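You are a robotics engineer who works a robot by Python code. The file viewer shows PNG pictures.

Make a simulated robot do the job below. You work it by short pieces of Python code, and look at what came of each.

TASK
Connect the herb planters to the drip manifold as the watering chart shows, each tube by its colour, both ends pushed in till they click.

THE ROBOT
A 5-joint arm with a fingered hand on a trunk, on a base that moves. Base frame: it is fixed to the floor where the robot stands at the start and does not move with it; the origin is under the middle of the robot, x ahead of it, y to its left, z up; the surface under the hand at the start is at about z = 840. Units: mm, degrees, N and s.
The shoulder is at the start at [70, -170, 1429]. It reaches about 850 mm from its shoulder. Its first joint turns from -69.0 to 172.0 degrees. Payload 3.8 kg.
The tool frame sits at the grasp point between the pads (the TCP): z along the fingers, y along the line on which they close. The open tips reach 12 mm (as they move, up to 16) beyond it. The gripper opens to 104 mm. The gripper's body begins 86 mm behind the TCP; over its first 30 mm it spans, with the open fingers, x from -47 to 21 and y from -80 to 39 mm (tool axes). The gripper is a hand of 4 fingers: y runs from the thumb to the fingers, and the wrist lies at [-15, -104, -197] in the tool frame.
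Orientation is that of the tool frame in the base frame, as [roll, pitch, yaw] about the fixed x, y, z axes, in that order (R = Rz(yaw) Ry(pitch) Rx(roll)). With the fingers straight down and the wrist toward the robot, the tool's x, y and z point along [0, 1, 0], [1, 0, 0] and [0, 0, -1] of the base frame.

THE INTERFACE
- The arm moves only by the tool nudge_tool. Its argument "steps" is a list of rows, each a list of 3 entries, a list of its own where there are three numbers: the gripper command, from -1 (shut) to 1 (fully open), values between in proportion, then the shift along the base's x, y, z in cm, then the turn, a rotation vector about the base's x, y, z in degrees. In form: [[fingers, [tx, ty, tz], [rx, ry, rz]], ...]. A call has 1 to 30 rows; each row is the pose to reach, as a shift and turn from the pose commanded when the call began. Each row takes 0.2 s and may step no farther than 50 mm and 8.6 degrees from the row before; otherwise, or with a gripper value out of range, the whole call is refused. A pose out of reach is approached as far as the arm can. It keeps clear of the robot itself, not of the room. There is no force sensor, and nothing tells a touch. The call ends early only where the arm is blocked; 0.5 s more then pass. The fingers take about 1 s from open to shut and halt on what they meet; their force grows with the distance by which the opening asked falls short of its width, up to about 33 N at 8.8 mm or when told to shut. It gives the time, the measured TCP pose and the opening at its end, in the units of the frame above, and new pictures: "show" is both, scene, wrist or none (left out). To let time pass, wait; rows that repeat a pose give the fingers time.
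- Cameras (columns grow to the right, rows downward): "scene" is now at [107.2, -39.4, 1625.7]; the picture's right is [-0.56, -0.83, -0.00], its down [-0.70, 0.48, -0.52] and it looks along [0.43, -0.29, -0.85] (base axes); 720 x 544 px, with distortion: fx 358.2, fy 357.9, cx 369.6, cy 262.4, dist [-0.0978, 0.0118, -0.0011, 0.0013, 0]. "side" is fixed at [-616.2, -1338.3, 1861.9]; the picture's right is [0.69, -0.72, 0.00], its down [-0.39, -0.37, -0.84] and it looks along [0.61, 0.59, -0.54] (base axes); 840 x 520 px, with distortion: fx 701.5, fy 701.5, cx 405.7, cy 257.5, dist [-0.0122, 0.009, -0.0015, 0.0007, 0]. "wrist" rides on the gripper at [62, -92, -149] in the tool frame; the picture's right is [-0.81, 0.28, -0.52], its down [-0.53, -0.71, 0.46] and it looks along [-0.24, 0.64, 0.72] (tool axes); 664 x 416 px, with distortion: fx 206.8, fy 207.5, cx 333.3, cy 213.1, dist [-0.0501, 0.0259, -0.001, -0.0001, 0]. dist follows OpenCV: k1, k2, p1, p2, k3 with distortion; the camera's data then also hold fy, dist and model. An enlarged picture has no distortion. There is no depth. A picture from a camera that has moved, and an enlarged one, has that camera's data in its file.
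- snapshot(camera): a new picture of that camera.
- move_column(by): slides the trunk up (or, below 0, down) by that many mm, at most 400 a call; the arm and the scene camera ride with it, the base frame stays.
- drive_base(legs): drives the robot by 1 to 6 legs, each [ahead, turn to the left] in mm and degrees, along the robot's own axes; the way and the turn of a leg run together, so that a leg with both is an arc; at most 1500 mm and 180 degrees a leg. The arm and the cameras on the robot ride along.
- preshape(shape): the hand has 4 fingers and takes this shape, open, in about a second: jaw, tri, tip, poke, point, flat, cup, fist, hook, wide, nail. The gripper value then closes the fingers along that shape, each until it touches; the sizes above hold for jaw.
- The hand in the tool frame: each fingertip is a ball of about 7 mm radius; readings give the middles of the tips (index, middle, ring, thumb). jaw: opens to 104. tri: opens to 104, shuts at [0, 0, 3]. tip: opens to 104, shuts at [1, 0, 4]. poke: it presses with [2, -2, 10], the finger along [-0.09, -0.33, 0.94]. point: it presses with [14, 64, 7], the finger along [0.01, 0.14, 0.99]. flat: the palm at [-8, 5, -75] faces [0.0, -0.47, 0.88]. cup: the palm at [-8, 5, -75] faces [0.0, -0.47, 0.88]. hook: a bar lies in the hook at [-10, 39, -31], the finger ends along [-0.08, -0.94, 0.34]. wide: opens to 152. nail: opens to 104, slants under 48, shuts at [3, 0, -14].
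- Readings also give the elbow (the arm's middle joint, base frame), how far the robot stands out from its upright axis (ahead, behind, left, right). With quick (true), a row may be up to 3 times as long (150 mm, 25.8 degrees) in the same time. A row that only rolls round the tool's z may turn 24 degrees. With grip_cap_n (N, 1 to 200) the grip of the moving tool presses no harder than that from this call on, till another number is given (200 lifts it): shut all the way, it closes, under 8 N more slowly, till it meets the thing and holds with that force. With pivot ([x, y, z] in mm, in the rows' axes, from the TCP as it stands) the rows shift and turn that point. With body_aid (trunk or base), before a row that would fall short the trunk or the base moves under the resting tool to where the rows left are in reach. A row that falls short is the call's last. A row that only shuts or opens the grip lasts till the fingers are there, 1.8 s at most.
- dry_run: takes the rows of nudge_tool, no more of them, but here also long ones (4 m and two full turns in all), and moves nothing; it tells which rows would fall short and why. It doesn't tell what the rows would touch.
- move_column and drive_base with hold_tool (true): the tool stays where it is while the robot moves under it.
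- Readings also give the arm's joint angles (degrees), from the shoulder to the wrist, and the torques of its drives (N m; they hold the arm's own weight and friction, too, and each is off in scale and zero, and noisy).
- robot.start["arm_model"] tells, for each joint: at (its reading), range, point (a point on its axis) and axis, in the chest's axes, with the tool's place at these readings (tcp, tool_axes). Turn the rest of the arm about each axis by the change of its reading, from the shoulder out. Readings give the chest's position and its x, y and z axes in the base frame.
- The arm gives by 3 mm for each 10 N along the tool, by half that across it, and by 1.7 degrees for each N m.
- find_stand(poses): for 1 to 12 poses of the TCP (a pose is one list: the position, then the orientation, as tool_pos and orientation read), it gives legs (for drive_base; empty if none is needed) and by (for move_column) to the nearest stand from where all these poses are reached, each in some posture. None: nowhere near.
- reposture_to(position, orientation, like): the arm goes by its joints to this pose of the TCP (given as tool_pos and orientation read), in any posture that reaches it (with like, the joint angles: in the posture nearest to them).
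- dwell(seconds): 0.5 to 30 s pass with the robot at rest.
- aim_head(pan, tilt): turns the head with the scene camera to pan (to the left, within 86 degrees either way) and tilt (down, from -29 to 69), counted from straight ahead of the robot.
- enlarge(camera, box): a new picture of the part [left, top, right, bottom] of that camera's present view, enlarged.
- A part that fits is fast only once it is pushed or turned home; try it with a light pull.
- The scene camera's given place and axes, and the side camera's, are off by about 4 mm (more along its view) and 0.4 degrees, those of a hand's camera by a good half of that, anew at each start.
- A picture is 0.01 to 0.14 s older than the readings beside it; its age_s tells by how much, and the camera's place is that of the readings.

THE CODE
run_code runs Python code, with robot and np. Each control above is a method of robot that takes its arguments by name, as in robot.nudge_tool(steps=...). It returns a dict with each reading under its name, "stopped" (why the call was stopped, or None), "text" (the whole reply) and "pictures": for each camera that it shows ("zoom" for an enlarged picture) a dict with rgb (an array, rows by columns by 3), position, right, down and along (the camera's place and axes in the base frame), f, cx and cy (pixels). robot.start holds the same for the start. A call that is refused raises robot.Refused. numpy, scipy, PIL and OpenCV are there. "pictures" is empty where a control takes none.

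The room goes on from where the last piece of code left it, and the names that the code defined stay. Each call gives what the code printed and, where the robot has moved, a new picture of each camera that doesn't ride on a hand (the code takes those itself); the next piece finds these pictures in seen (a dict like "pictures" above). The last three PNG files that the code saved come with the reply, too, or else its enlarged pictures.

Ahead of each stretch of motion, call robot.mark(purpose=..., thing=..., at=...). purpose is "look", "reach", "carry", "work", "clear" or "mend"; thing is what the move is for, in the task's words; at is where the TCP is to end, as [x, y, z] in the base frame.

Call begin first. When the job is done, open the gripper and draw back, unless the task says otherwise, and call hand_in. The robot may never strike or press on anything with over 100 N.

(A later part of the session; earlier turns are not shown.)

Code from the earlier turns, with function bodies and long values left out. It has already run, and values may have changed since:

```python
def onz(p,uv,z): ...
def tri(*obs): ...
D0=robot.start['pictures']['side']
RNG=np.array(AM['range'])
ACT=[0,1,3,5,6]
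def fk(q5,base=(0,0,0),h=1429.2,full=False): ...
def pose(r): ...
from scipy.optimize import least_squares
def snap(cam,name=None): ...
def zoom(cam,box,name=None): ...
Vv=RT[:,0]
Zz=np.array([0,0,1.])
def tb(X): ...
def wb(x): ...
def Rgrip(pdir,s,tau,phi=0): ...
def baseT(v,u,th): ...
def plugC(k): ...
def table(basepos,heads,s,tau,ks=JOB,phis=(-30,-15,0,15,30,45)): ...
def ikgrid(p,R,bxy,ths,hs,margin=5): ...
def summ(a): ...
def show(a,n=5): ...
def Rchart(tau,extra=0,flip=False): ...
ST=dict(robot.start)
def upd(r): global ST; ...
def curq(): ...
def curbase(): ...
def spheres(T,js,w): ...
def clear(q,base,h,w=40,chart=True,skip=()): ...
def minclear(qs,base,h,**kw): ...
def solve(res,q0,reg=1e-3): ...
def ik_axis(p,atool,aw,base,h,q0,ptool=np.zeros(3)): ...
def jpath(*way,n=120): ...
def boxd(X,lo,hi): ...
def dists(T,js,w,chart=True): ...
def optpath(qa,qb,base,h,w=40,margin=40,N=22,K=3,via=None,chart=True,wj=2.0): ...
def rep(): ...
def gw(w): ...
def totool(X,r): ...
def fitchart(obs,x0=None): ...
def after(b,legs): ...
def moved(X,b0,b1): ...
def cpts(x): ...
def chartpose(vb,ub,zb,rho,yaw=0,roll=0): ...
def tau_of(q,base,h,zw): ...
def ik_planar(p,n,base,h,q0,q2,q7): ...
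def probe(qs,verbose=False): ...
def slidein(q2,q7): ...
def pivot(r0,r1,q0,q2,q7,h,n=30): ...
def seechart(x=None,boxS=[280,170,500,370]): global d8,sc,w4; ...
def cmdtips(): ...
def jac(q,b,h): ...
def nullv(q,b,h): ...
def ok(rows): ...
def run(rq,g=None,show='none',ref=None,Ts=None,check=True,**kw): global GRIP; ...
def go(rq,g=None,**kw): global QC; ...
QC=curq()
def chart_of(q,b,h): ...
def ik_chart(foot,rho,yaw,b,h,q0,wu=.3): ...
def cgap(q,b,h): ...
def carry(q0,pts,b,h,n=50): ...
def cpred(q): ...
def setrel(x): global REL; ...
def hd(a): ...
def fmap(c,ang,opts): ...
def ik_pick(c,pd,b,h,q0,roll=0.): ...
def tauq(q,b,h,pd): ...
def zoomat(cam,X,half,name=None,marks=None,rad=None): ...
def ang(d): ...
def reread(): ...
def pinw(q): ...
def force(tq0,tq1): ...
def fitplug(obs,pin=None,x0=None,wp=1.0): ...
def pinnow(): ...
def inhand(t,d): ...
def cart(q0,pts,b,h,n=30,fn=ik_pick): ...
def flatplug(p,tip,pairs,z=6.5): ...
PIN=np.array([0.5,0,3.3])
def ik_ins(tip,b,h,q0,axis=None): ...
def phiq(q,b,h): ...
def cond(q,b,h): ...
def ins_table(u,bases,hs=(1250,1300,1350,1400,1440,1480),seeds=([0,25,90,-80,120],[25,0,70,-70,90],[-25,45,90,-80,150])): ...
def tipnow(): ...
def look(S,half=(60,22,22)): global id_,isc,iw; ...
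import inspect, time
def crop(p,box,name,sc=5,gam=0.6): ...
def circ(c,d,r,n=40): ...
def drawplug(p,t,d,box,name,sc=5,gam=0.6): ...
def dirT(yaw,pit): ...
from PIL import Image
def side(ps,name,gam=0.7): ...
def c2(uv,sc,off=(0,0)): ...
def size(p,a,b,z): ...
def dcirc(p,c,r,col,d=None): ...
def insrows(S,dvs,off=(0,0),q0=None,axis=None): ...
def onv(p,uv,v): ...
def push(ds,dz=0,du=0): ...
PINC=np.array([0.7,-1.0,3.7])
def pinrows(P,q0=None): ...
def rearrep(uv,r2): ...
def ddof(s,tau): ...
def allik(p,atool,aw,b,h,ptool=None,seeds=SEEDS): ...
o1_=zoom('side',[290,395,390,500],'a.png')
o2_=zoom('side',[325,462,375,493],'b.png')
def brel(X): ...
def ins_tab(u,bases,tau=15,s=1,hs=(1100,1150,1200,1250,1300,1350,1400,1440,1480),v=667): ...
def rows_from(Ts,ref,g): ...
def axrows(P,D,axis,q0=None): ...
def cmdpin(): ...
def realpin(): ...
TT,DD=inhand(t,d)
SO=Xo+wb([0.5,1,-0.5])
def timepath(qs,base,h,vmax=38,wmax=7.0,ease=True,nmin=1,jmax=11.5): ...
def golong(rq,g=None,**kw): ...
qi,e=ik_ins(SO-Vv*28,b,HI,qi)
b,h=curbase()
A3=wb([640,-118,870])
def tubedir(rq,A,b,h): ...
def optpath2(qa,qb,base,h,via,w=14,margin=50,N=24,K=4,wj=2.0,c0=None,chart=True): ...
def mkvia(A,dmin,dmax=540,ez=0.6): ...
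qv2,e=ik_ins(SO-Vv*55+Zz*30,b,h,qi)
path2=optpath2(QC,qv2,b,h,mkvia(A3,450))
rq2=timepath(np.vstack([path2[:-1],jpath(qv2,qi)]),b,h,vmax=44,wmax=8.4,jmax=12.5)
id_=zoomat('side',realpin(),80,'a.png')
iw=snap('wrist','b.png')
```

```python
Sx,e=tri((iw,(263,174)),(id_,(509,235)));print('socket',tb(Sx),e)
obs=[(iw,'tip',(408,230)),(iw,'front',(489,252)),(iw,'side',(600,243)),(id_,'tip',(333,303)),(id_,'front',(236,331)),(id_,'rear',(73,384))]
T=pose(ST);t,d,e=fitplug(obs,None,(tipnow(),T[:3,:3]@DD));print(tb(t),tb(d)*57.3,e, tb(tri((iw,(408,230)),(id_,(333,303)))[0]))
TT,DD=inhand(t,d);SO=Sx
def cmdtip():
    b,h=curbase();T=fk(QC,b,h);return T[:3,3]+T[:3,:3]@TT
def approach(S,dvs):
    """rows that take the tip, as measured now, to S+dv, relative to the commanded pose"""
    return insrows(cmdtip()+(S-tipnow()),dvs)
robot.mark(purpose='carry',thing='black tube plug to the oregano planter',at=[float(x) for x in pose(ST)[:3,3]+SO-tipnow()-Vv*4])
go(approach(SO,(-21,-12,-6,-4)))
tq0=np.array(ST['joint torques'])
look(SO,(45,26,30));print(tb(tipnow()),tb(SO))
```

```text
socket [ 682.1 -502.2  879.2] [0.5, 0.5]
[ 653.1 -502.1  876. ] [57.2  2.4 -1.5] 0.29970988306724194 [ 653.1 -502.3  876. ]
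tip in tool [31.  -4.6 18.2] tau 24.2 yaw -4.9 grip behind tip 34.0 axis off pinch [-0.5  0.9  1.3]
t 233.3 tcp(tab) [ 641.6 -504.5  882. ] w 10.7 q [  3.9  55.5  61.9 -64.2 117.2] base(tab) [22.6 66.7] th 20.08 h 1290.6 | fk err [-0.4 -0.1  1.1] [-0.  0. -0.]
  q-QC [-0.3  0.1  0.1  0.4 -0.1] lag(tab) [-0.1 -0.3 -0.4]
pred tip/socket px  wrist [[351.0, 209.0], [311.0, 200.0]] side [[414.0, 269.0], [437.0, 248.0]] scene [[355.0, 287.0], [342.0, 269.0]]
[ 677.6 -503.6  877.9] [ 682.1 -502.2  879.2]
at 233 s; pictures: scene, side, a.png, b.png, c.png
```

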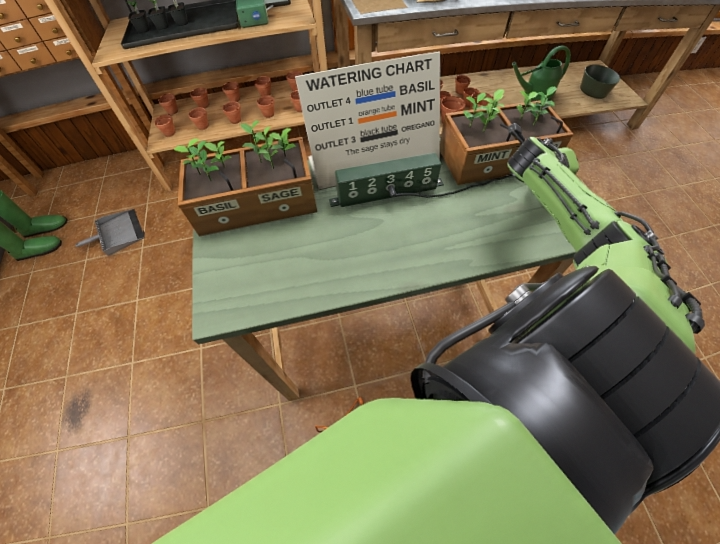

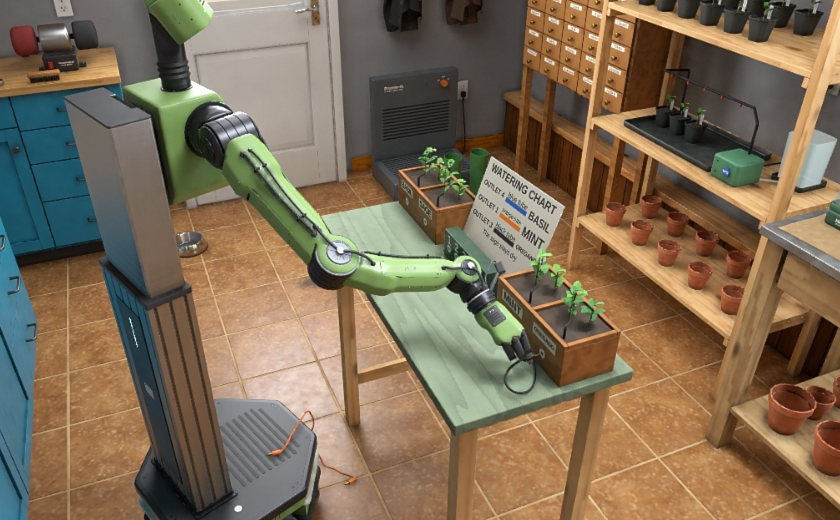

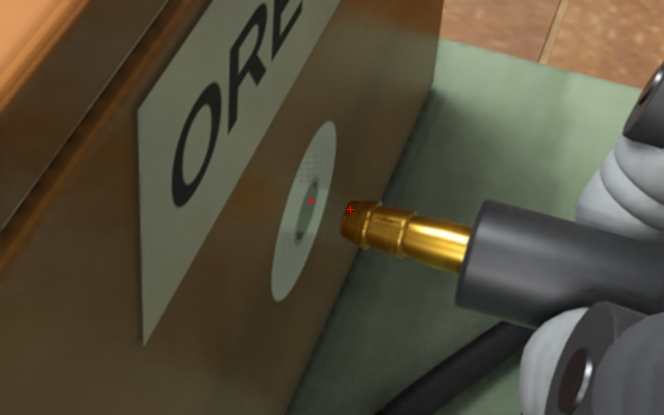

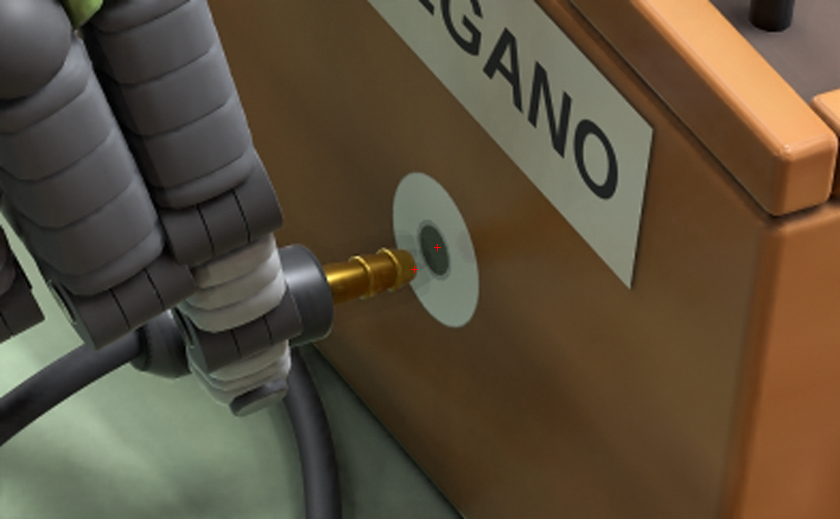

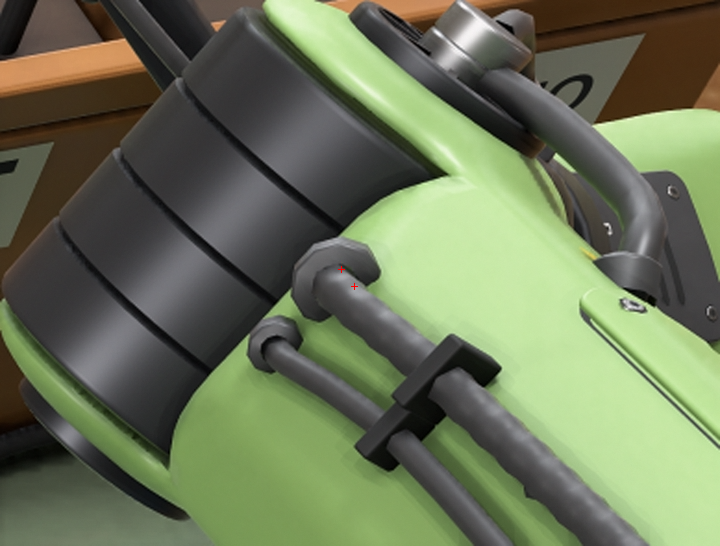

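```python
Sx,e=tri((iw,(307,210)),(id_,(433,249)));Tx,e2=tri((iw,(345,219)),(id_,(409,266)));print(tb(Sx),tb(Tx),tb(Sx-Tx),e,e2)
ref0=id_
base_=cmdtip()+(Sx-Tx)
robot.mark(purpose='work',thing='push black tube plug into the oregano planter',at=[float(x) for x in pose(ST)[:3,3]+Sx-Tx+Vv*16])
go(insrows(base_,(-1.5,2,6,9,10)))
print('F',tb(force(tq0,ST['joint torques'])),tb(tipnow()))
id_=zoomat('side',SO,26,'b.png');iw=zoomat('wrist',SO-Vv*10,45,'a.png')
```

```text
[ 682.2 -501.2  878.3] [ 677.7 -502.2  877.4] [4.4 1.  0.9] [0.1, 0.1] [0.1, 0.1]
t 234.8 tcp(tab) [ 655.  -504.8  884.3] w 10.6 q [  9.1  54.3  57.4 -62.7 113.5] base(tab) [22.  67.6] th 20.05 h 1290.1 | fk err [-0.1  0.6  0.2] [-0.  -0.  -0.1]
  q-QC [-0.2  0.2  0.   0.2 -0.2] lag(tab) [-0.3 -1.2  0.6]
F [-5.8  1.4  2.3] [ 691.  -503.8  880.1]
at 235 s; pictures: scene, side, b.png, a.png
```

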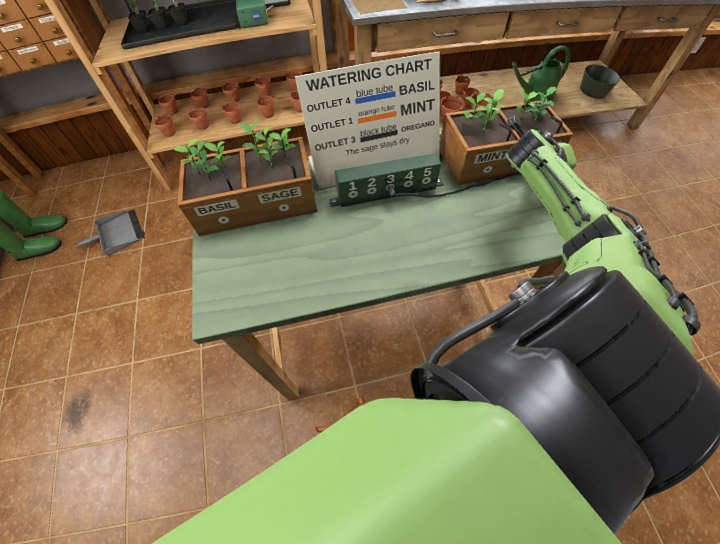

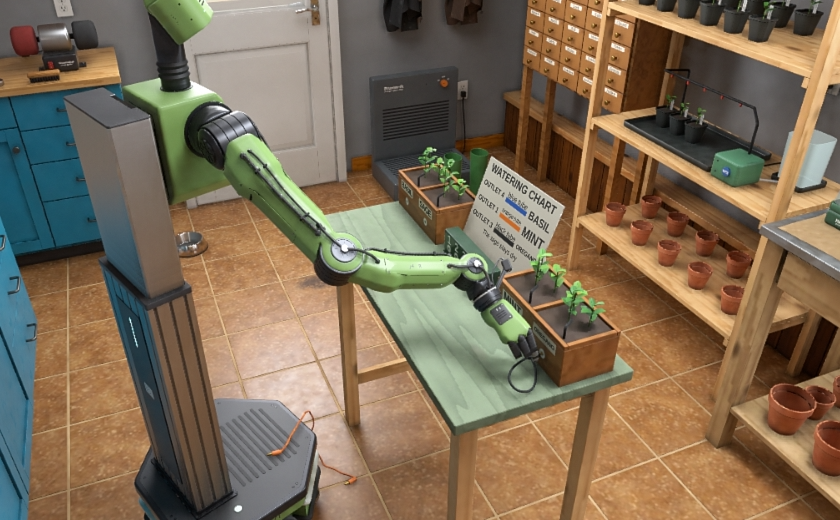

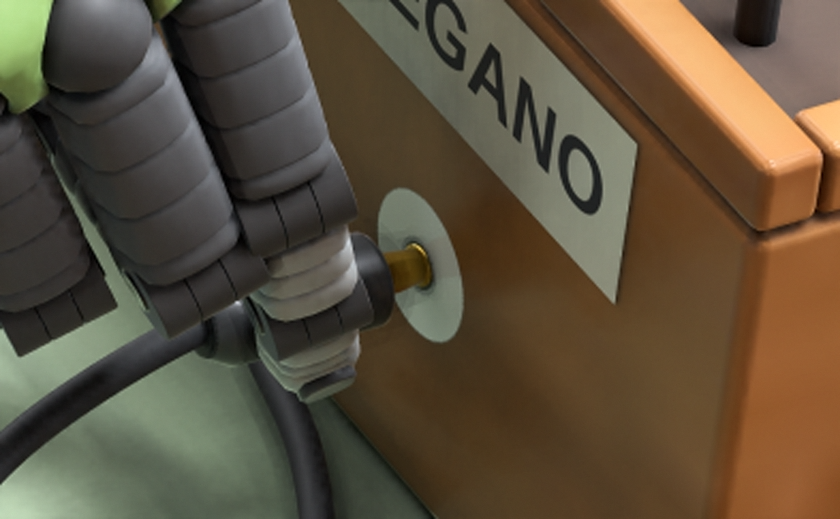

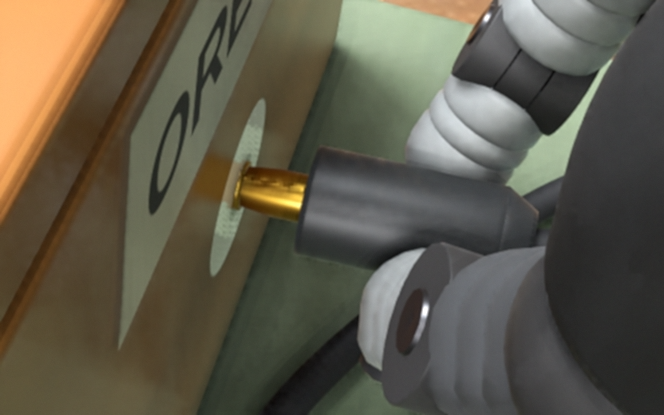

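```python
t=cmdtip()
rq=np.vstack([insrows(t,[dv],(du,dz)) for dv,du,dz in ((1.5,0.3,0),(5,0.6,0),(8.5,1.0,0.1),(12,1.3,0.2),(14,1.6,0.3),(15,1.6,0.3))])
go(rq,grip_cap_n=22)
print('F',tb(force(tq0,ST['joint torques'])),tb(tipnow()))
id_=zoomat('side',SO,26,'b.png');iw=zoomat('wrist',SO-Vv*10,45,'a.png')
```

```text
t 236.4 tcp(tab) [ 664.6 -503.5  884.3] w 8.1 q [ 14.4  52.9  52.2 -61.1 109.9] base(tab) [20.7 67.5] th 20.05 h 1290.5 | fk err [ 0.4 -0.2 -1.7] [-0.1  0.1 -0. ]
  q-QC [-0.6  0.1  0.2 -0.2  0. ] lag(tab) [-3.7 -1.7 -2. ]
F [-19.    4.3   4.9] [ 700.6 -502.6  880. ]
at 236 s; pictures: scene, side, b.png, a.png
```

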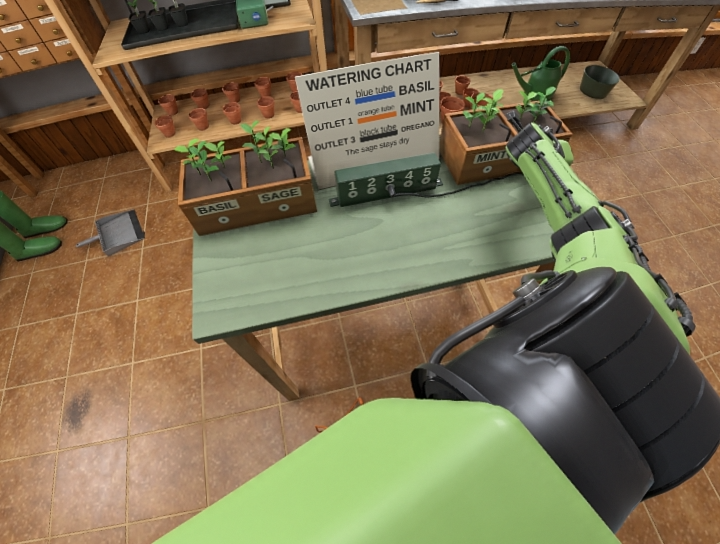

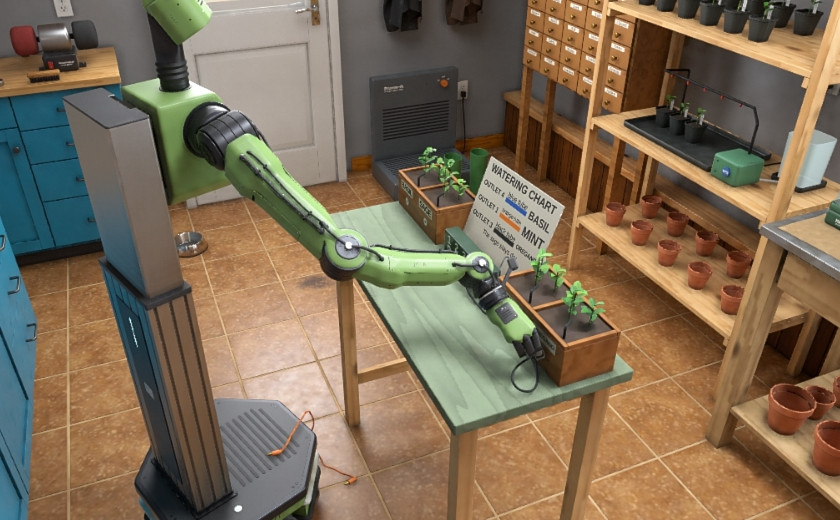

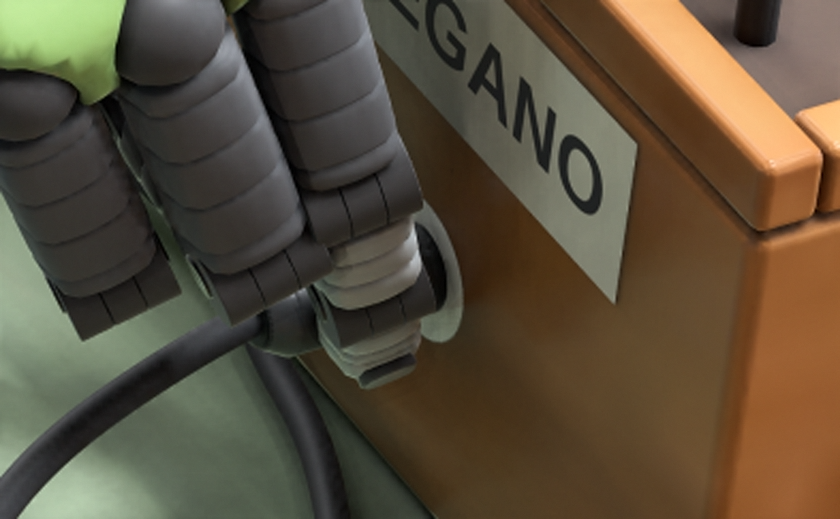

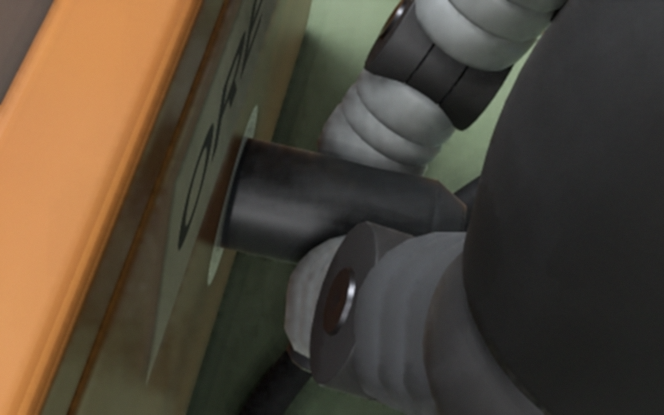

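```python
t=cmdtip()
go(np.vstack([insrows(t,[dv],(du,dz)) for dv,du,dz in ((-4,-0.6,-0.1),(-8,-1.2,-0.2),(-10.5,-1.6,-0.3))]))
print('F',tb(force(tq0,ST['joint torques'])),tb(tipnow()))
iw=zoomat('wrist',SO-Vv*10,45,'a.png')
s_=snap('scene');s1=dict(s_);s1['p0']=s_['p0']+np.array([0,0,1044.2-curbase()[1]])
print(tb(tri((s1,(305,419)),(o1_,(262,78)))[0]),tri((s1,(305,419)),(o1_,(262,78)))[1])
print(tb(tri((s1,(359,387)),(o2_,(470,295)))[0]))
zs=zoom('scene',[300,385,380,445],'b.png')
o1_=zoom('side',[280,400,345,470],'c.png')
```

```text
t 237.5 tcp(tab) [ 662.2 -503.5  883.4] w 8.0 q [ 10.8  53.8  55.8 -61.9 112.6] base(tab) [25.  68.2] th 20.15 h 1290.8 | fk err [2.3 1.2 1.2] [-0.1 -0.1  0. ]
  q-QC [-0.2  0.1  0.1  0.3  0.1] lag(tab) [ 0.4 -0.1 -0. ]
F [ 5.7 -2.2 -5.2] [ 698.2 -502.5  879.4]
[305.8 207.7 206.9] [1.2, 1.2]
[396.6  39.9  12. ]
at 237 s; pictures: scene, side, a.png, b.png, c.png
```

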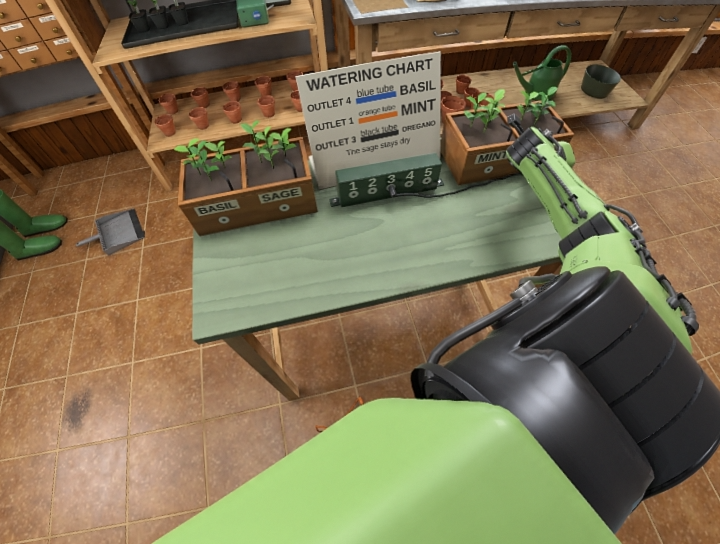

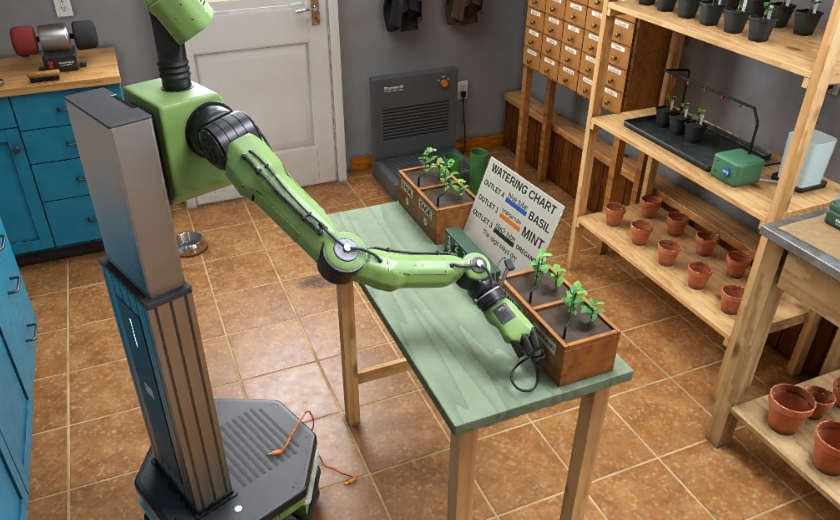

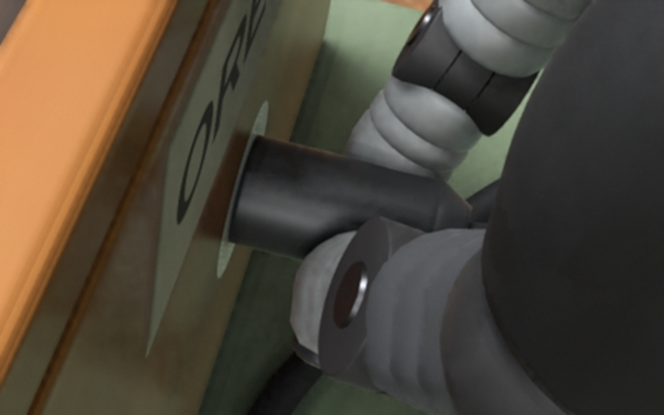

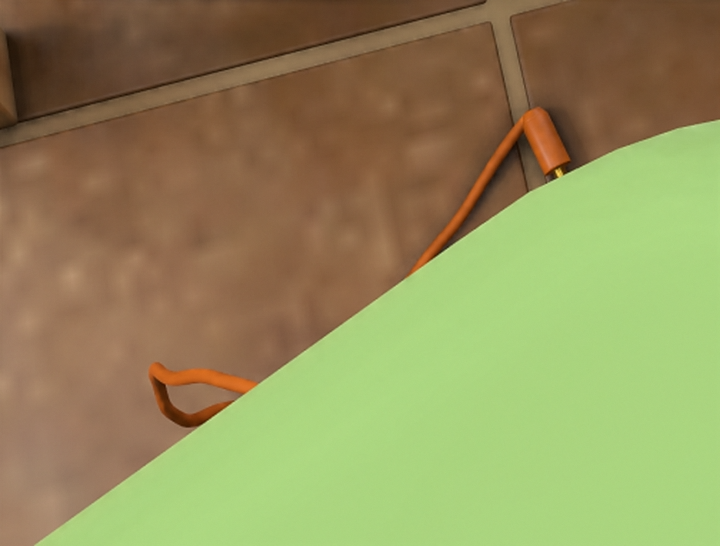

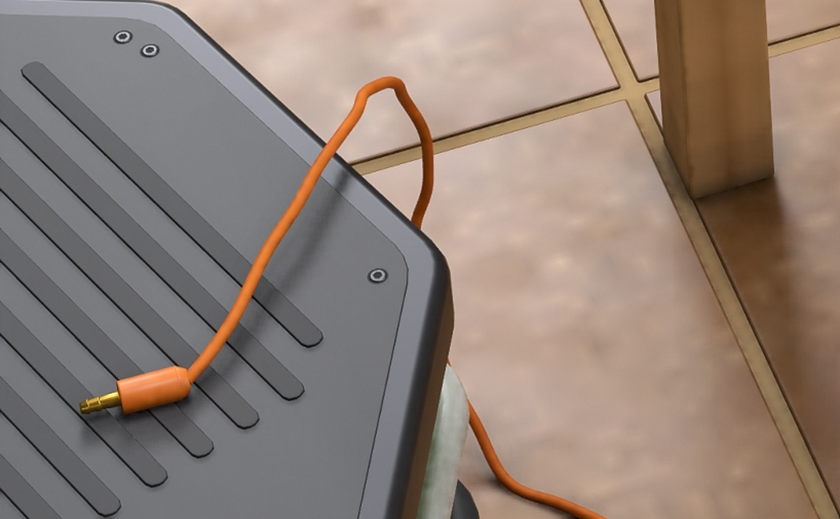

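```python
sp=np.array([(192,375),(228,328),(250,285),(270,245),(300,202),(322,160),(355,115),(365,90),(390,81),(402,92),(423,130),(429,165),(426,200),(415,228)],float)
cp=np.array([(252,387),(225,381),(200,375),(170,378),(156,369),(158,395),(170,413),(190,421),(210,414),(230,405)],float)
from scipy.interpolate import interp1d
fs=interp1d(np.linspace(0,1,len(sp)),sp,axis=0)
for uv in cp:
    E=[(tri((o1_,fs(s)),(zs,uv)),s) for s in np.linspace(0,1,140)];er=np.array([e[0][1][0] for e in E])
    mins=[i for i in range(1,139) if er[i]<=er[i-1] and er[i]<er[i+1] and er[i]<6]
    print(uv,[(tb(E[i][0][0]).round().tolist(),brel(E[i][0][0]).round().tolist(),er[i]) for i in mins][:4])
for z in (250,260,270): print(z,[brel(onz(o1_,uv,z)).round().tolist() for uv in sp[[0,2,4,5]]])
```

```text
[252. 387.] [([297.0, 171.0, 242.0], [291.0, 2.0], np.float64(0.1)), ([309.0, 178.0, 153.0], [304.0, 5.0], np.float64(0.0))]
[225. 381.] [([304.0, 181.0, 227.0], [300.0, 10.0], np.float64(0.0)), ([313.0, 188.0, 152.0], [312.0, 13.0], np.float64(0.0))]
[200. 375.] [([312.0, 193.0, 197.0], [313.0, 18.0], np.float64(0.1)), ([317.0, 197.0, 156.0], [319.0, 20.0], np.float64(0.1))]
[170. 378.] [([316.0, 207.0, 179.0], [321.0, 29.0], np.float64(0.1)), ([320.0, 209.0, 152.0], [326.0, 31.0], np.float64(0.0))]
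[156. 369.] [([321.0, 213.0, 165.0], [328.0, 34.0], np.float64(1.4)), ([323.0, 215.0, 146.0], [331.0, 35.0], np.float64(2.1))]
[158. 395.] [([309.0, 210.0, 200.0], [315.0, 35.0], np.float64(0.0)), ([320.0, 219.0, 118.0], [328.0, 40.0], np.float64(0.0))]
[170. 413.] [([300.0, 206.0, 207.0], [306.0, 34.0], np.float64(0.2)), ([313.0, 217.0, 105.0], [322.0, 40.0], np.float64(0.1))]
[190. 421.] [([295.0, 198.0, 214.0], [298.0, 29.0], np.float64(0.1))]
[210. 414.] [([294.0, 189.0, 223.0], [295.0, 21.0], np.float64(0.1))]
[230. 405.] [([295.0, 181.0, 231.0], [292.0, 13.0], np.float64(0.3))]
250 [[131.0, -86.0], [176.0, -62.0], [218.0, -38.0], [239.0, -24.0]]
260 [[126.0, -95.0], [171.0, -70.0], [213.0, -46.0], [234.0, -33.0]]
270 [[122.0, -103.0], [167.0, -79.0], [208.0, -55.0], [229.0, -41.0]]
at 237 s; pictures: none, as the robot has not moved
```

```python
b,h=curbase()
def fromrel(p,bb=None):
    bb=bb or curbase()[0];a=np.radians(bb[2]);return np.array([bb[0]+np.cos(a)*p[0]-np.sin(a)*p[1],bb[1]+np.sin(a)*p[0]+np.cos(a)*p[1],p[2]])
def based(T,js,w,bb):
    X,r=spheres(T,js,w);a=np.radians(bb[2]);d=X[:,:2]-np.array(bb[:2])
    x=np.cos(a)*d[:,0]+np.sin(a)*d[:,1];y=-np.sin(a)*d[:,0]+np.cos(a)*d[:,1]
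    o=np.maximum(np.maximum(abs(x)-272,abs(y)-300),(abs(x)+abs(y)-385)/np.sqrt(2))
    return np.hypot(np.maximum(o,0),np.maximum(X[:,2]-255,0))-r, X[:,2]-r
for Pr,Tr in (((300,10,227),(0.45,0.35,-0.82)),((313,18,197),(0.38,0.33,-0.86)),((325,32,168),(0.3,0.3,-0.9))):
    P=fromrel(Pr);Tt=fromrel(Tr)-fromrel((0,0,0));Tt/=np.linalg.norm(Tt)
    for hh in (560,620,700,780):
        S=[]
        for s0 in ([30,0,60,0,0],[30,0,60,-40,90],[30,0,60,-40,-90],[10,0,60,40,160],[10,0,60,40,-160],[50,10,80,-80,-60],[50,10,80,-80,60]):
            def res(q):
                T,js=fk(q,b,hh,True);d,fl=based(T,js,24,b)
                return np.r_[3*(T[:3,3]+T[:3,:3]@PINC-P),100*T[:3,1]@Tt,np.maximum(35-d,0)*0.5,np.maximum(30-fl,0),np.maximum(-10-q[1],0),40*max(0,abs(T[:3,2]@Tt)-0.6)]
            q,e=solve(res,np.array(s0,float))
            if not any(np.abs(q-x).max()<4 for x in S) and e<25:
                S.append(q);T,js=fk(q,b,hh,True);d,fl=based(T,js,24,b)
                print(Pr,hh,q.round(),'e %.0f'%e,'yT %.2f xT %.2f'%(T[:3,1]@Tt,T[:3,0]@Tt),'base',d.min().round(),d.argmin(),'fingers',(brel(T[:3,2]+[b[0],b[1],0])).round(1),T[2,2].round(1))
print('table picks')
for v,u,a in ((610,-40,60),(610,-40,45),(600,-100,45),(600,-100,60),(600,-200,30),(600,30,70)):
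    for hh in (1300,1380,1440):
        for q in allik(wb([v,u,849.5]),ddof(1,20),dirT(a,0),b,hh,seeds=([0,25,90,-80,120],[10,5,90,-80,40])):
            print(v,u,a,hh,q.round(),'phi %d'%phiq(q,b,hh))
```

```text
(313, 18, 197) 780 [  40.  -14.    7. -100.   93.] e 6 yT 0.01 xT 0.97 base 29.0 7 fingers [-0.7  0.6] -0.4
(325, 32, 168) 780 [ 37. -15.  10. -94. 105.] e 6 yT 0.01 xT 0.87 base 29.0 11 fingers [-0.6  0.6] -0.5
table picks
610 -40 60 1300 [ -0.  22. 106. -69.  64.] phi 0
610 -40 60 1380 [  1.  18.  91. -57.  63.] phi -2
610 -40 60 1440 [  3.  16.  77. -46.  62.] phi -4
610 -40 45 1300 [  5.  20. 104. -82.  76.] phi -9
610 -40 45 1380 [  4.  17.  89. -68.  76.] phi -11
610 -40 45 1440 [  6.  15.  75. -57.  76.] phi -13
600 -100 45 1300 [ -3.  28. 108. -76.  81.] phi -2
600 -100 45 1380 [ -2.  24.  93. -63.  80.] phi -6
600 -100 45 1440 [  0.  21.  79. -52.  78.] phi -8
600 -100 60 1300 [ -9.  32. 109. -61.  72.] phi 6
600 -100 60 1380 [ -7.  26.  93. -49.  68.] phi 2
600 -100 60 1440 [ -3.  22.  79. -39.  65.] phi 0
600 -200 30 1300 [ -8.  40. 105. -76. 100.] phi 1
600 -200 30 1380 [ -6.  33.  89. -63.  97.] phi -3
600 -200 30 1440 [ -2.  29.  75. -52.  94.] phi -7
600 30 70 1300 [  3.  13. 106. -70.  51.] phi 0
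600 30 70 1380 [  3.  11.  91. -56.  50.] phi -2
600 30 70 1440 [  5.   9.  77. -45.  50.] phi -4
at 237 s; pictures: none, as the robot has not moved
```

```python
print(brel(wb([407,46,0])),brel(wb([372,87,0])),brel(wb([333,136,0])))
for z in (3,30,60): print(z,[brel(onz(o1_,uv,z)).round().tolist() for uv in ((415,228),(470,405),(490,455),(512,485))])
cands=(((296,6,235),(0.5,0.4,-0.77)),((313,18,197),(0.38,0.33,-0.86)),((327,38,130),(-0.1,0.1,-0.98)),((312,15,60),(-0.1,-0.65,-0.75)))
t0=time.time()
for Pr,Tr in cands:
    P=fromrel(Pr);Tt=fromrel(Tr)-fromrel((0,0,0));Tt/=np.linalg.norm(Tt);S=[]
    for hh in (560,660,760):
        for s0 in ([40,-15,60,-60,0],[40,-15,60,-60,90],[40,-15,60,-60,-90],[40,-15,40,-60,160],[40,-15,40,-60,-160],[0,-10,80,60,0]):
            def res(q):
                T,js=fk(q,b,hh,True);d,fl=based(T,js,20,b)
                return np.r_[3*(T[:3,3]+T[:3,:3]@PINC-P),100*T[:3,1]@Tt,np.maximum(30-d,0)*0.7,np.maximum(25-fl,0),2*np.maximum(-19-q[1],0),np.maximum(22-q[2],0),40*max(0,abs(T[:3,2]@Tt)-0.7)]
            q,e=solve(res,np.array(s0,float))
            if not any(np.abs(q-x[1]).max()<4 and x[2]==hh for x in S): S.append((e,q,hh))
    for e,q,hh in sorted(S,key=lambda x:x[0])[:5]:
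        T,js=fk(q,b,hh,True);d,fl=based(T,js,20,b)
        print(Pr,hh,q.round(),'e %.0f'%e,'yT %.2f xT %.2f'%(T[:3,1]@Tt,T[:3,0]@Tt),'base',d.min().round(),d.argmin(),'fingers',(brel(T[:3,2]+[b[0],b[1],0])).round(1),T[2,2].round(1),'wrist',brel(js[3]).round(),js[3][2].round())
print(time.time()-t0)
```

```text
[ 351.  -152.5] [ 332.3 -101.9] [312.5 -42.5]
3 [[372.0, 123.0], [325.0, 15.0], [314.0, -15.0], [311.0, -36.0]]
30 [[358.0, 101.0], [312.0, -5.0], [301.0, -35.0], [298.0, -56.0]]
60 [[343.0, 76.0], [297.0, -29.0], [286.0, -58.0], [283.0, -79.0]]
(296, 6, 235) 760 [  40.  -14.   10. -114.   72.] e 18 yT 0.03 xT 0.98 base 14.0 7 fingers [-0.9  0.5] -0.1 wrist [501. -22.] 330.0
(296, 6, 235) 760 [  36.  -21.   20. -114.  -89.] e 22 yT 0.03 xT -1.00 base 6.0 7 fingers [-0.6 -0.6] -0.6 wrist [486.  53.] 352.0
(296, 6, 235) 760 [  -0.  -22.   94. -114. -100.] e 46 yT 0.35 xT -0.77 base 11.0 6 fingers [-0.2 -0.3] -1.0 wrist [384. -38.] 436.0
(296, 6, 235) 660 [ -15.  -20.  131. -114.   75.] e 61 yT 0.50 xT 0.48 base -4.0 11 fingers [-0.1  0.8] -0.6 wrist [ 281. -107.] 431.0
(296, 6, 235) 660 [  49.  -22.    3. -114.  -34.] e 98 yT 0.61 xT -0.52 base 21.0 7 fingers [-0.8 -0.6] -0.0 wrist [514.  65.] 289.0
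(313, 18, 197) 760 [  34.  -14.   22. -112.   91.] e 1 yT 0.00 xT 0.98 base 29.0 7 fingers [-0.7  0.6] -0.3 wrist [494. -23.] 327.0
(313, 18, 197) 760 [  30.  -21.   31. -109. -101.] e 10 yT 0.02 xT -0.93 base 20.0 6 fingers [-0.4 -0.5] -0.8 wrist [479.  42.] 350.0
(313, 18, 197) 660 [  45.  -22.    9. -114.  -55.] e 59 yT 0.50 xT -0.83 base 27.0 7 fingers [-0.7 -0.7] -0.3 wrist [514.  65.] 286.0
(313, 18, 197) 660 [-19. -22. 125. -93.  48.] e 68 yT 0.64 xT 0.14 base 10.0 2 fingers [-0.1  0.7] -0.7 wrist [271. -93.] 390.0
(313, 18, 197) 760 [-32. -22.  73.  32.  63.] e 117 yT -0.02 xT -0.67 base -50.0 0 fingers [0.8 0.5] -0.3 wrist [97. -1.] 252.0
(327, 38, 130) 760 [ 32. -17.  20. -98. 150.] e 17 yT 0.06 xT 0.43 base 11.0 11 fingers [-0.3  0.5] -0.8 wrist [464.   8.] 309.0
(327, 38, 130) 760 [  31.  -20.   21.  -92. -137.] e 18 yT 0.07 xT -0.24 base 13.0 6 fingers [-0.1 -0.2] -1.0 wrist [455.  42.] 318.0
(327, 38, 130) 760 [-11. -21.  86. -60. -32.] e 26 yT 0.20 xT -0.03 base 15.0 1 fingers [-0.3  0. ] -1.0 wrist [306. -32.] 345.0
(327, 38, 130) 660 [-11. -22. 105. -84.  -4.] e 36 yT 0.33 xT -0.26 base 22.0 1 fingers [-0.4  0.3] -0.8 wrist [324. -60.] 335.0
(327, 38, 130) 660 [  28.  -22.   42. -114.  -89.] e 42 yT 0.30 xT -0.60 base 38.0 7 fingers [-0.5 -0.5] -0.8 wrist [491.  44.] 284.0
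(312, 15, 60) 660 [ 24. -17.  39. -94. -40.] e 0 yT 0.00 xT -0.70 base 30.0 13 fingers [-0.8 -0.4] -0.5 wrist [463.   0.] 228.0
(312, 15, 60) 760 [ 23. -15.  24. -62. -33.] e 3 yT 0.00 xT -0.65 base 27.0 10 fingers [-0.7 -0.2] -0.7 wrist [409. -15.] 262.0
(312, 15, 60) 560 [  40.  -21.   16. -110.  -52.] e 11 yT -0.03 xT -0.71 base 25.0 12 fingers [-0.7 -0.6] -0.3 wrist [506.  53.] 171.0
(312, 15, 60) 660 [  33.  -17.   20. -109.  171.] e 27 yT 0.13 xT 0.84 base 5.0 11 fingers [-0.4  0.3] -0.9 wrist [475.  11.] 220.0
(312, 15, 60) 760 [ 26. -15.  18. -80. 171.] e 56 yT 0.29 xT 0.81 base -11.0 11 fingers [-0.   0.3] -0.9 wrist [415. -12.] 264.0
6.417707681655884
at 237 s; pictures: none, as the robot has not moved
```

```python
b,h=curbase()
Tc=fk(QC,b,h);pc=cmdpin()
up=pinrows([pc+Vv*1.5]+[pc+Vv*1.5-Tc[:3,2]*d-Vv*k for d,k in ((10,1),(25,4),(45,10))])
qr,e=ik_axis(wb([400,-330,960]),ddof(1,15),dirT(0,0),b,h,[-30,50,100,-80,130],PINC);print(qr,e,brel(fk(qr,b,h)[:3,3]))
qr=np.array([-22,45,125,-95,125.]);T,js=fk(qr,b,h,True);print(tb(T[:3,3]),brel(T[:3,3]),tb(T[:3,2]),'elbow',brel(js[2]),js[2][2])
path=optpath2(up[-1],qr,b,h,None,w=28,margin=70)
rq=np.vstack([up[0],up[0],timepath(np.vstack([jpath(*up)[:-1],path]),b,h,vmax=42,wmax=8.4)])
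print(len(rq),minclear(rq,b,h,w=28))
for q in rq: print(q.round(),tb(fk(q,b,h)[:3,3]).round())
```

```text
[ -52.1   73.3  135.  -114.   158.3] 32.53646494463536 [ 215.8 -506.4]
[ 500.4 -205.3  875.1] [ 352.1 -420.5] [ 0.4  0.1 -0.9] elbow [   7.5 -409.2] 1057.2903819183061
14 {'table': (26, 10), 'plR': (7, 10), 'plL': (250, 4), 'man': (132, 4), 'plantsR': (9, 4), 'plantsL': (262, 4), 'chart': (156, 4)}
[ 12.  54.  55. -62. 112.] [ 665. -501.  885.]
[ 12.  54.  55. -62. 112.] [ 665. -501.  885.]
[  8.  55.  61. -66. 114.] [ 658. -499.  896.]
[  1.  58.  70. -72. 119.] [ 643. -494.  917.]
[ -8.  62.  81. -78. 125.] [ 617. -477.  926.]
[-16.  63.  91. -85. 130.] [ 593. -446.  927.]
[-17.  63.  99. -89. 130.] [ 584. -407.  929.]
[-17.  61. 105. -92. 129.] [ 579. -367.  928.]
[-18.  59. 112. -95. 129.] [ 563. -331.  925.]
[-20.  58. 118. -99. 130.] [ 547. -294.  928.]
[ -20.   54.  124. -100.  128.] [ 534. -256.  925.]
[-20.  50. 125. -98. 126.] [ 519. -227.  903.]
[-21.  46. 125. -96. 125.] [ 506. -212.  884.]
[-22.  45. 125. -95. 125.] [ 500. -205.  875.]
at 237 s; pictures: none, as the robot has not moved
```

```python
up=pinrows([pc+Vv*1.5]+[pc+Vv*1.5-Tc[:3,2]*d-Vv*k for d,k in ((10,1),(32,4),(58,8),(68,10))])
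rq=np.vstack([up[0],up]);print(minclear(rq,b,h,w=28))
robot.mark(purpose='clear',thing='black tube plug in the oregano planter',at=[float(x) for x in fk(rq[-1],b,h)[:3,3]])
go(rq,g=[gw(20),gw(27),gw(27),gw(27),gw(27),gw(27)])
chk_oreg=zoomat('side',SO,30,'a.png')
bn=after(curbase()[0],[[-225,0]]);print(tb([bn[0],bn[1],0]))
robot.mark(purpose='mend',thing='orange tube lying on the base deck',at=[float(x) for x in fk(QC,bn,h)[:3,3]])
upd(robot.drive_base(legs=[[-225,0]]));rep()
o1_=zoom('side',[200,400,394,520],'b.png')
iw=snap('wrist','c.png')
```

```text
{'table': (31, 10), 'plR': (7, 10), 'plL': (365, 0), 'man': (142, 0), 'plantsR': (9, 4), 'plantsL': (375, 0), 'chart': (156, 4)}
t 239.9 tcp(tab) [ 625.3 -490.1  943.5] w 27.3 q [ -6.5  63.   79.5 -78.1 123.8] base(tab) [23.4 67.2] th 20.08 h 1291.4 | fk err [-0.5  0.3  2.5] [ 0.  -0.1  0. ]
  q-QC [-0.5  0.3  0.1  0.5 -0. ] lag(tab) [-0.2 -1.3  0.4]
[-187.9  -10.     0. ]
t 241.9 tcp(tab) [ 412.9 -566.7  944.1] w 27.3 q [ -6.3  62.9  79.5 -78.2 123.6] base(tab) [-189.9   -9.5] th 20.11 h 1289.6 | fk err [-0.3  1.3  0.2] [-0.   0.1 -0.1]
at 242 s; pictures: scene, side, a.png, b.png, c.png
```

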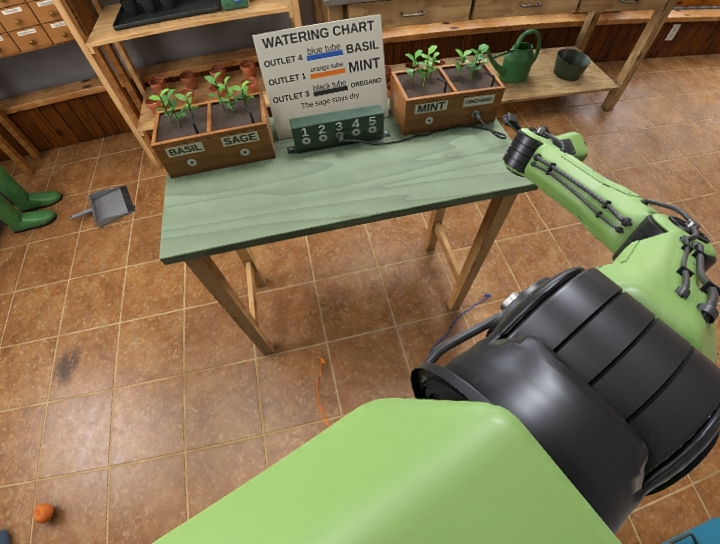

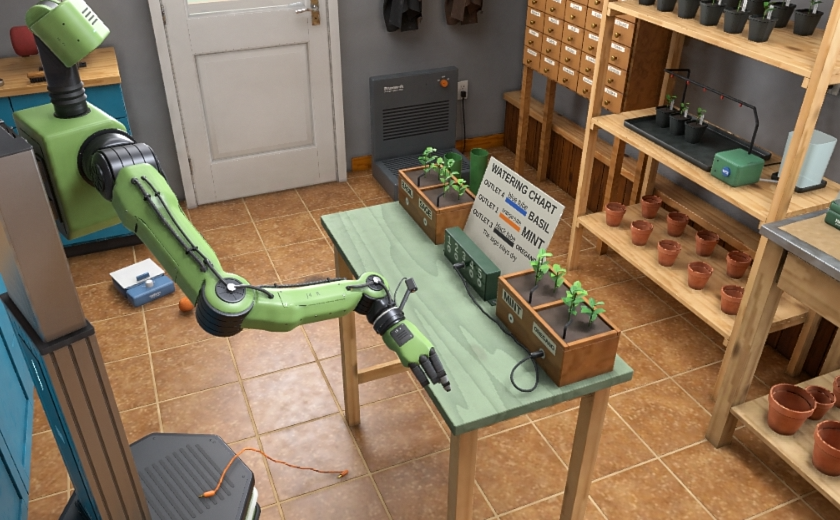

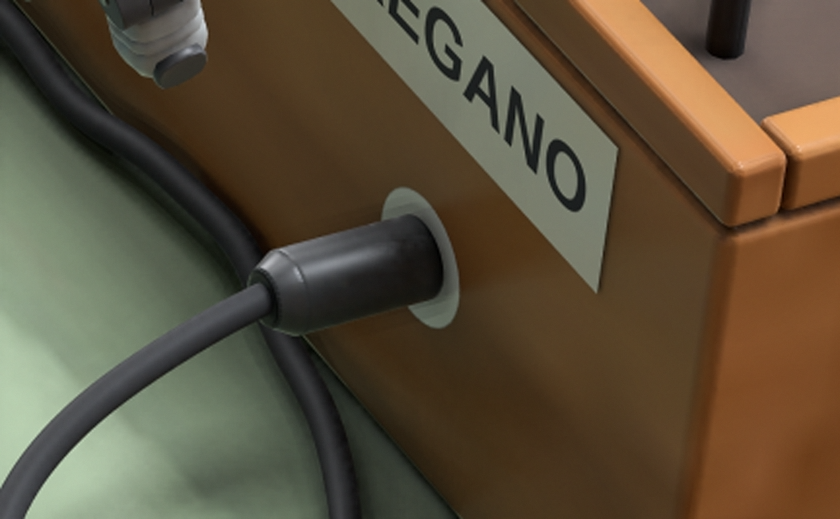

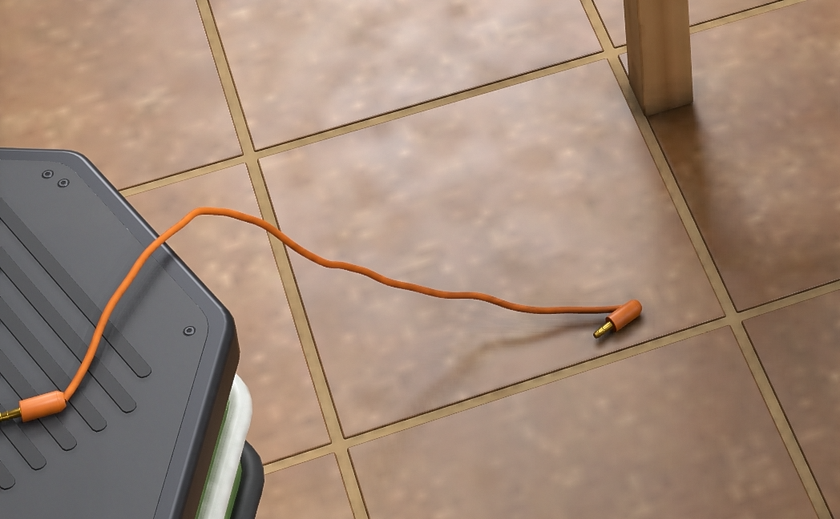

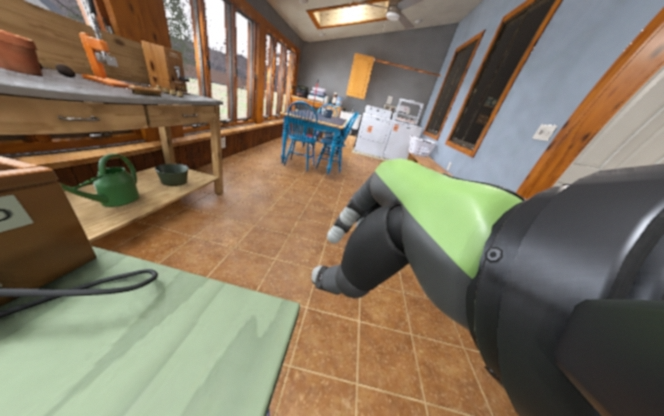

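```python
o2_=zoom('side',[312,455,368,490],'a.png')
zs=zoom('scene',[280,345,390,430],'b.png')
zb=zoom('scene',[410,280,510,356])
im=np.vstack([D0['rgb'][200:420,60:400],snap('side')['rgb'][200:420,60:400]])
Image.fromarray(np.hstack([np.array(Image.fromarray(zb['rgb']).resize((580,440))),im])).save('c.png')
```

```text
at 242 s; pictures: a.png, b.png, c.png
```

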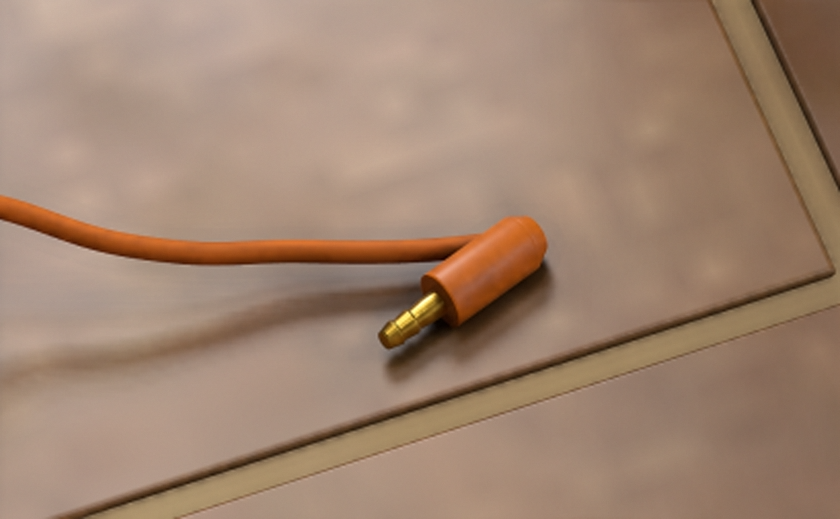

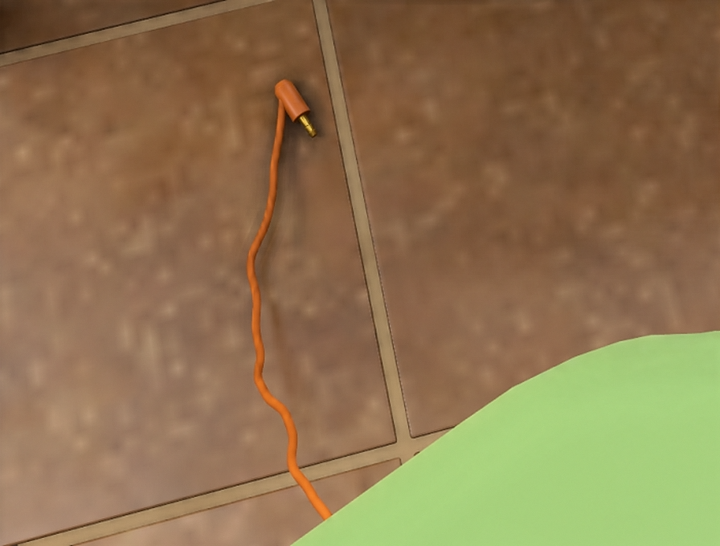

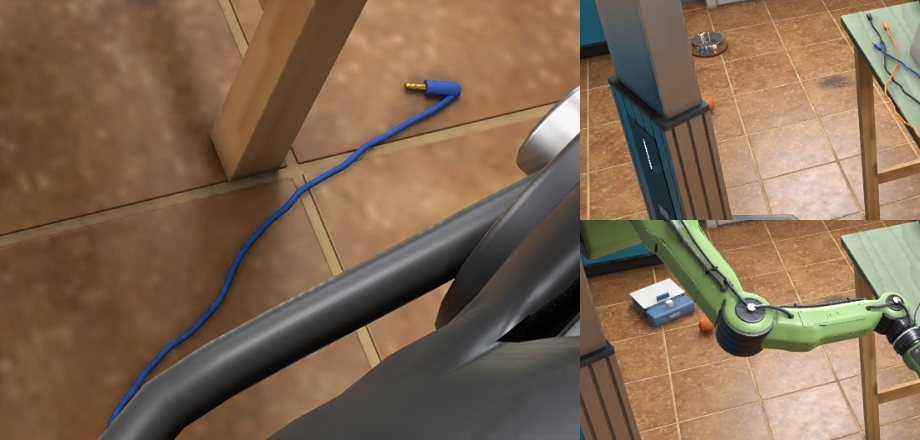

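```python
tp=onz(o2_,(388,337),6.6);rr=onz(o2_,(530,237),6.6);print(tb(tp),tb(rr),ang(tp-rr),'scene',tb(onz(zs,(313,133),6.6)),tb(onz(zs,(282,85),6.6)))
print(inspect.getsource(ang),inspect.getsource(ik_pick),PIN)
def floorsol(c,pd,bb,hs=(550,600,650,700,760),tau=(15,25)):
    out=[]
    for hh in hs:
        for ta in tau:
            for q in allik(c,ddof(1,ta),pd,bb,hh,seeds=([10,35,70,-60,110],[40,30,60,-70,160],[40,30,60,-70,-160],[0,20,70,-40,30])):
                T,js=fk(q,bb,hh,True);d,fl=based(T,js,26,bb)
                out.append((hh,ta,q,phiq(q,bb,hh),d.min()))
    return out
for th,L,a in ((55,(336,75),-45),(55,(336,75),-70),(45,(355,70),-70),(45,(355,70),-100),(60,(320,80),-35)):
    bb=baseT(-190,-9.5,th);print(th,L,a)
    for hh,ta,q,ph,d in floorsol(wb([L[0],L[1],9.5]),dirT(a,0),bb): print('   ',hh,ta,q.round(),'phi %d base %d'%(ph,d))
```

```text
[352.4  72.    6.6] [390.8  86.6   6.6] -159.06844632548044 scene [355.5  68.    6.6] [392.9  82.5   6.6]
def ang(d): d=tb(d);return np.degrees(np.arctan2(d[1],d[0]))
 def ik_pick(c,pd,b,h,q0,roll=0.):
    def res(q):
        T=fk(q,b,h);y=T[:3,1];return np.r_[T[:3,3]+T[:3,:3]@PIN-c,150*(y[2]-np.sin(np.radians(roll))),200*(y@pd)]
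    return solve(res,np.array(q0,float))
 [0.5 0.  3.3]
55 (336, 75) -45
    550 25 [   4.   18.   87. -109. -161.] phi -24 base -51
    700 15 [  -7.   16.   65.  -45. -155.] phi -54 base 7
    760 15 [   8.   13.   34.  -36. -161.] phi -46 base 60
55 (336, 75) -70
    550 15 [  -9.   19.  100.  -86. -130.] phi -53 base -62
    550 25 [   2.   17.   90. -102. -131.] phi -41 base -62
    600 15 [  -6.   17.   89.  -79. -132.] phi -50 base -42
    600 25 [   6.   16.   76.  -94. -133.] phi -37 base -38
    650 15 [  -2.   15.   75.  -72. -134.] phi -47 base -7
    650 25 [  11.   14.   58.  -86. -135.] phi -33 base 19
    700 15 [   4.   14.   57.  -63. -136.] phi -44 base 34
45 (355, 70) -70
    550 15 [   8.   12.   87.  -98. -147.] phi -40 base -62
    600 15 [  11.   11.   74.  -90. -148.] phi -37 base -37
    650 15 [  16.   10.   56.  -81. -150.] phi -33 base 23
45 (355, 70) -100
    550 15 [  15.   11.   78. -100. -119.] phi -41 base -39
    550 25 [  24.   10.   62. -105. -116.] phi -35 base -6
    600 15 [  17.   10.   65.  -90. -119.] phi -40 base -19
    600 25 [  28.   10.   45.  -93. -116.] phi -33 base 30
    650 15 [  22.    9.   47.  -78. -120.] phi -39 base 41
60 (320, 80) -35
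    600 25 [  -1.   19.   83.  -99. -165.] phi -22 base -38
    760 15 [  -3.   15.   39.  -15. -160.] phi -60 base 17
at 242 s; pictures: none, as the robot has not moved
```

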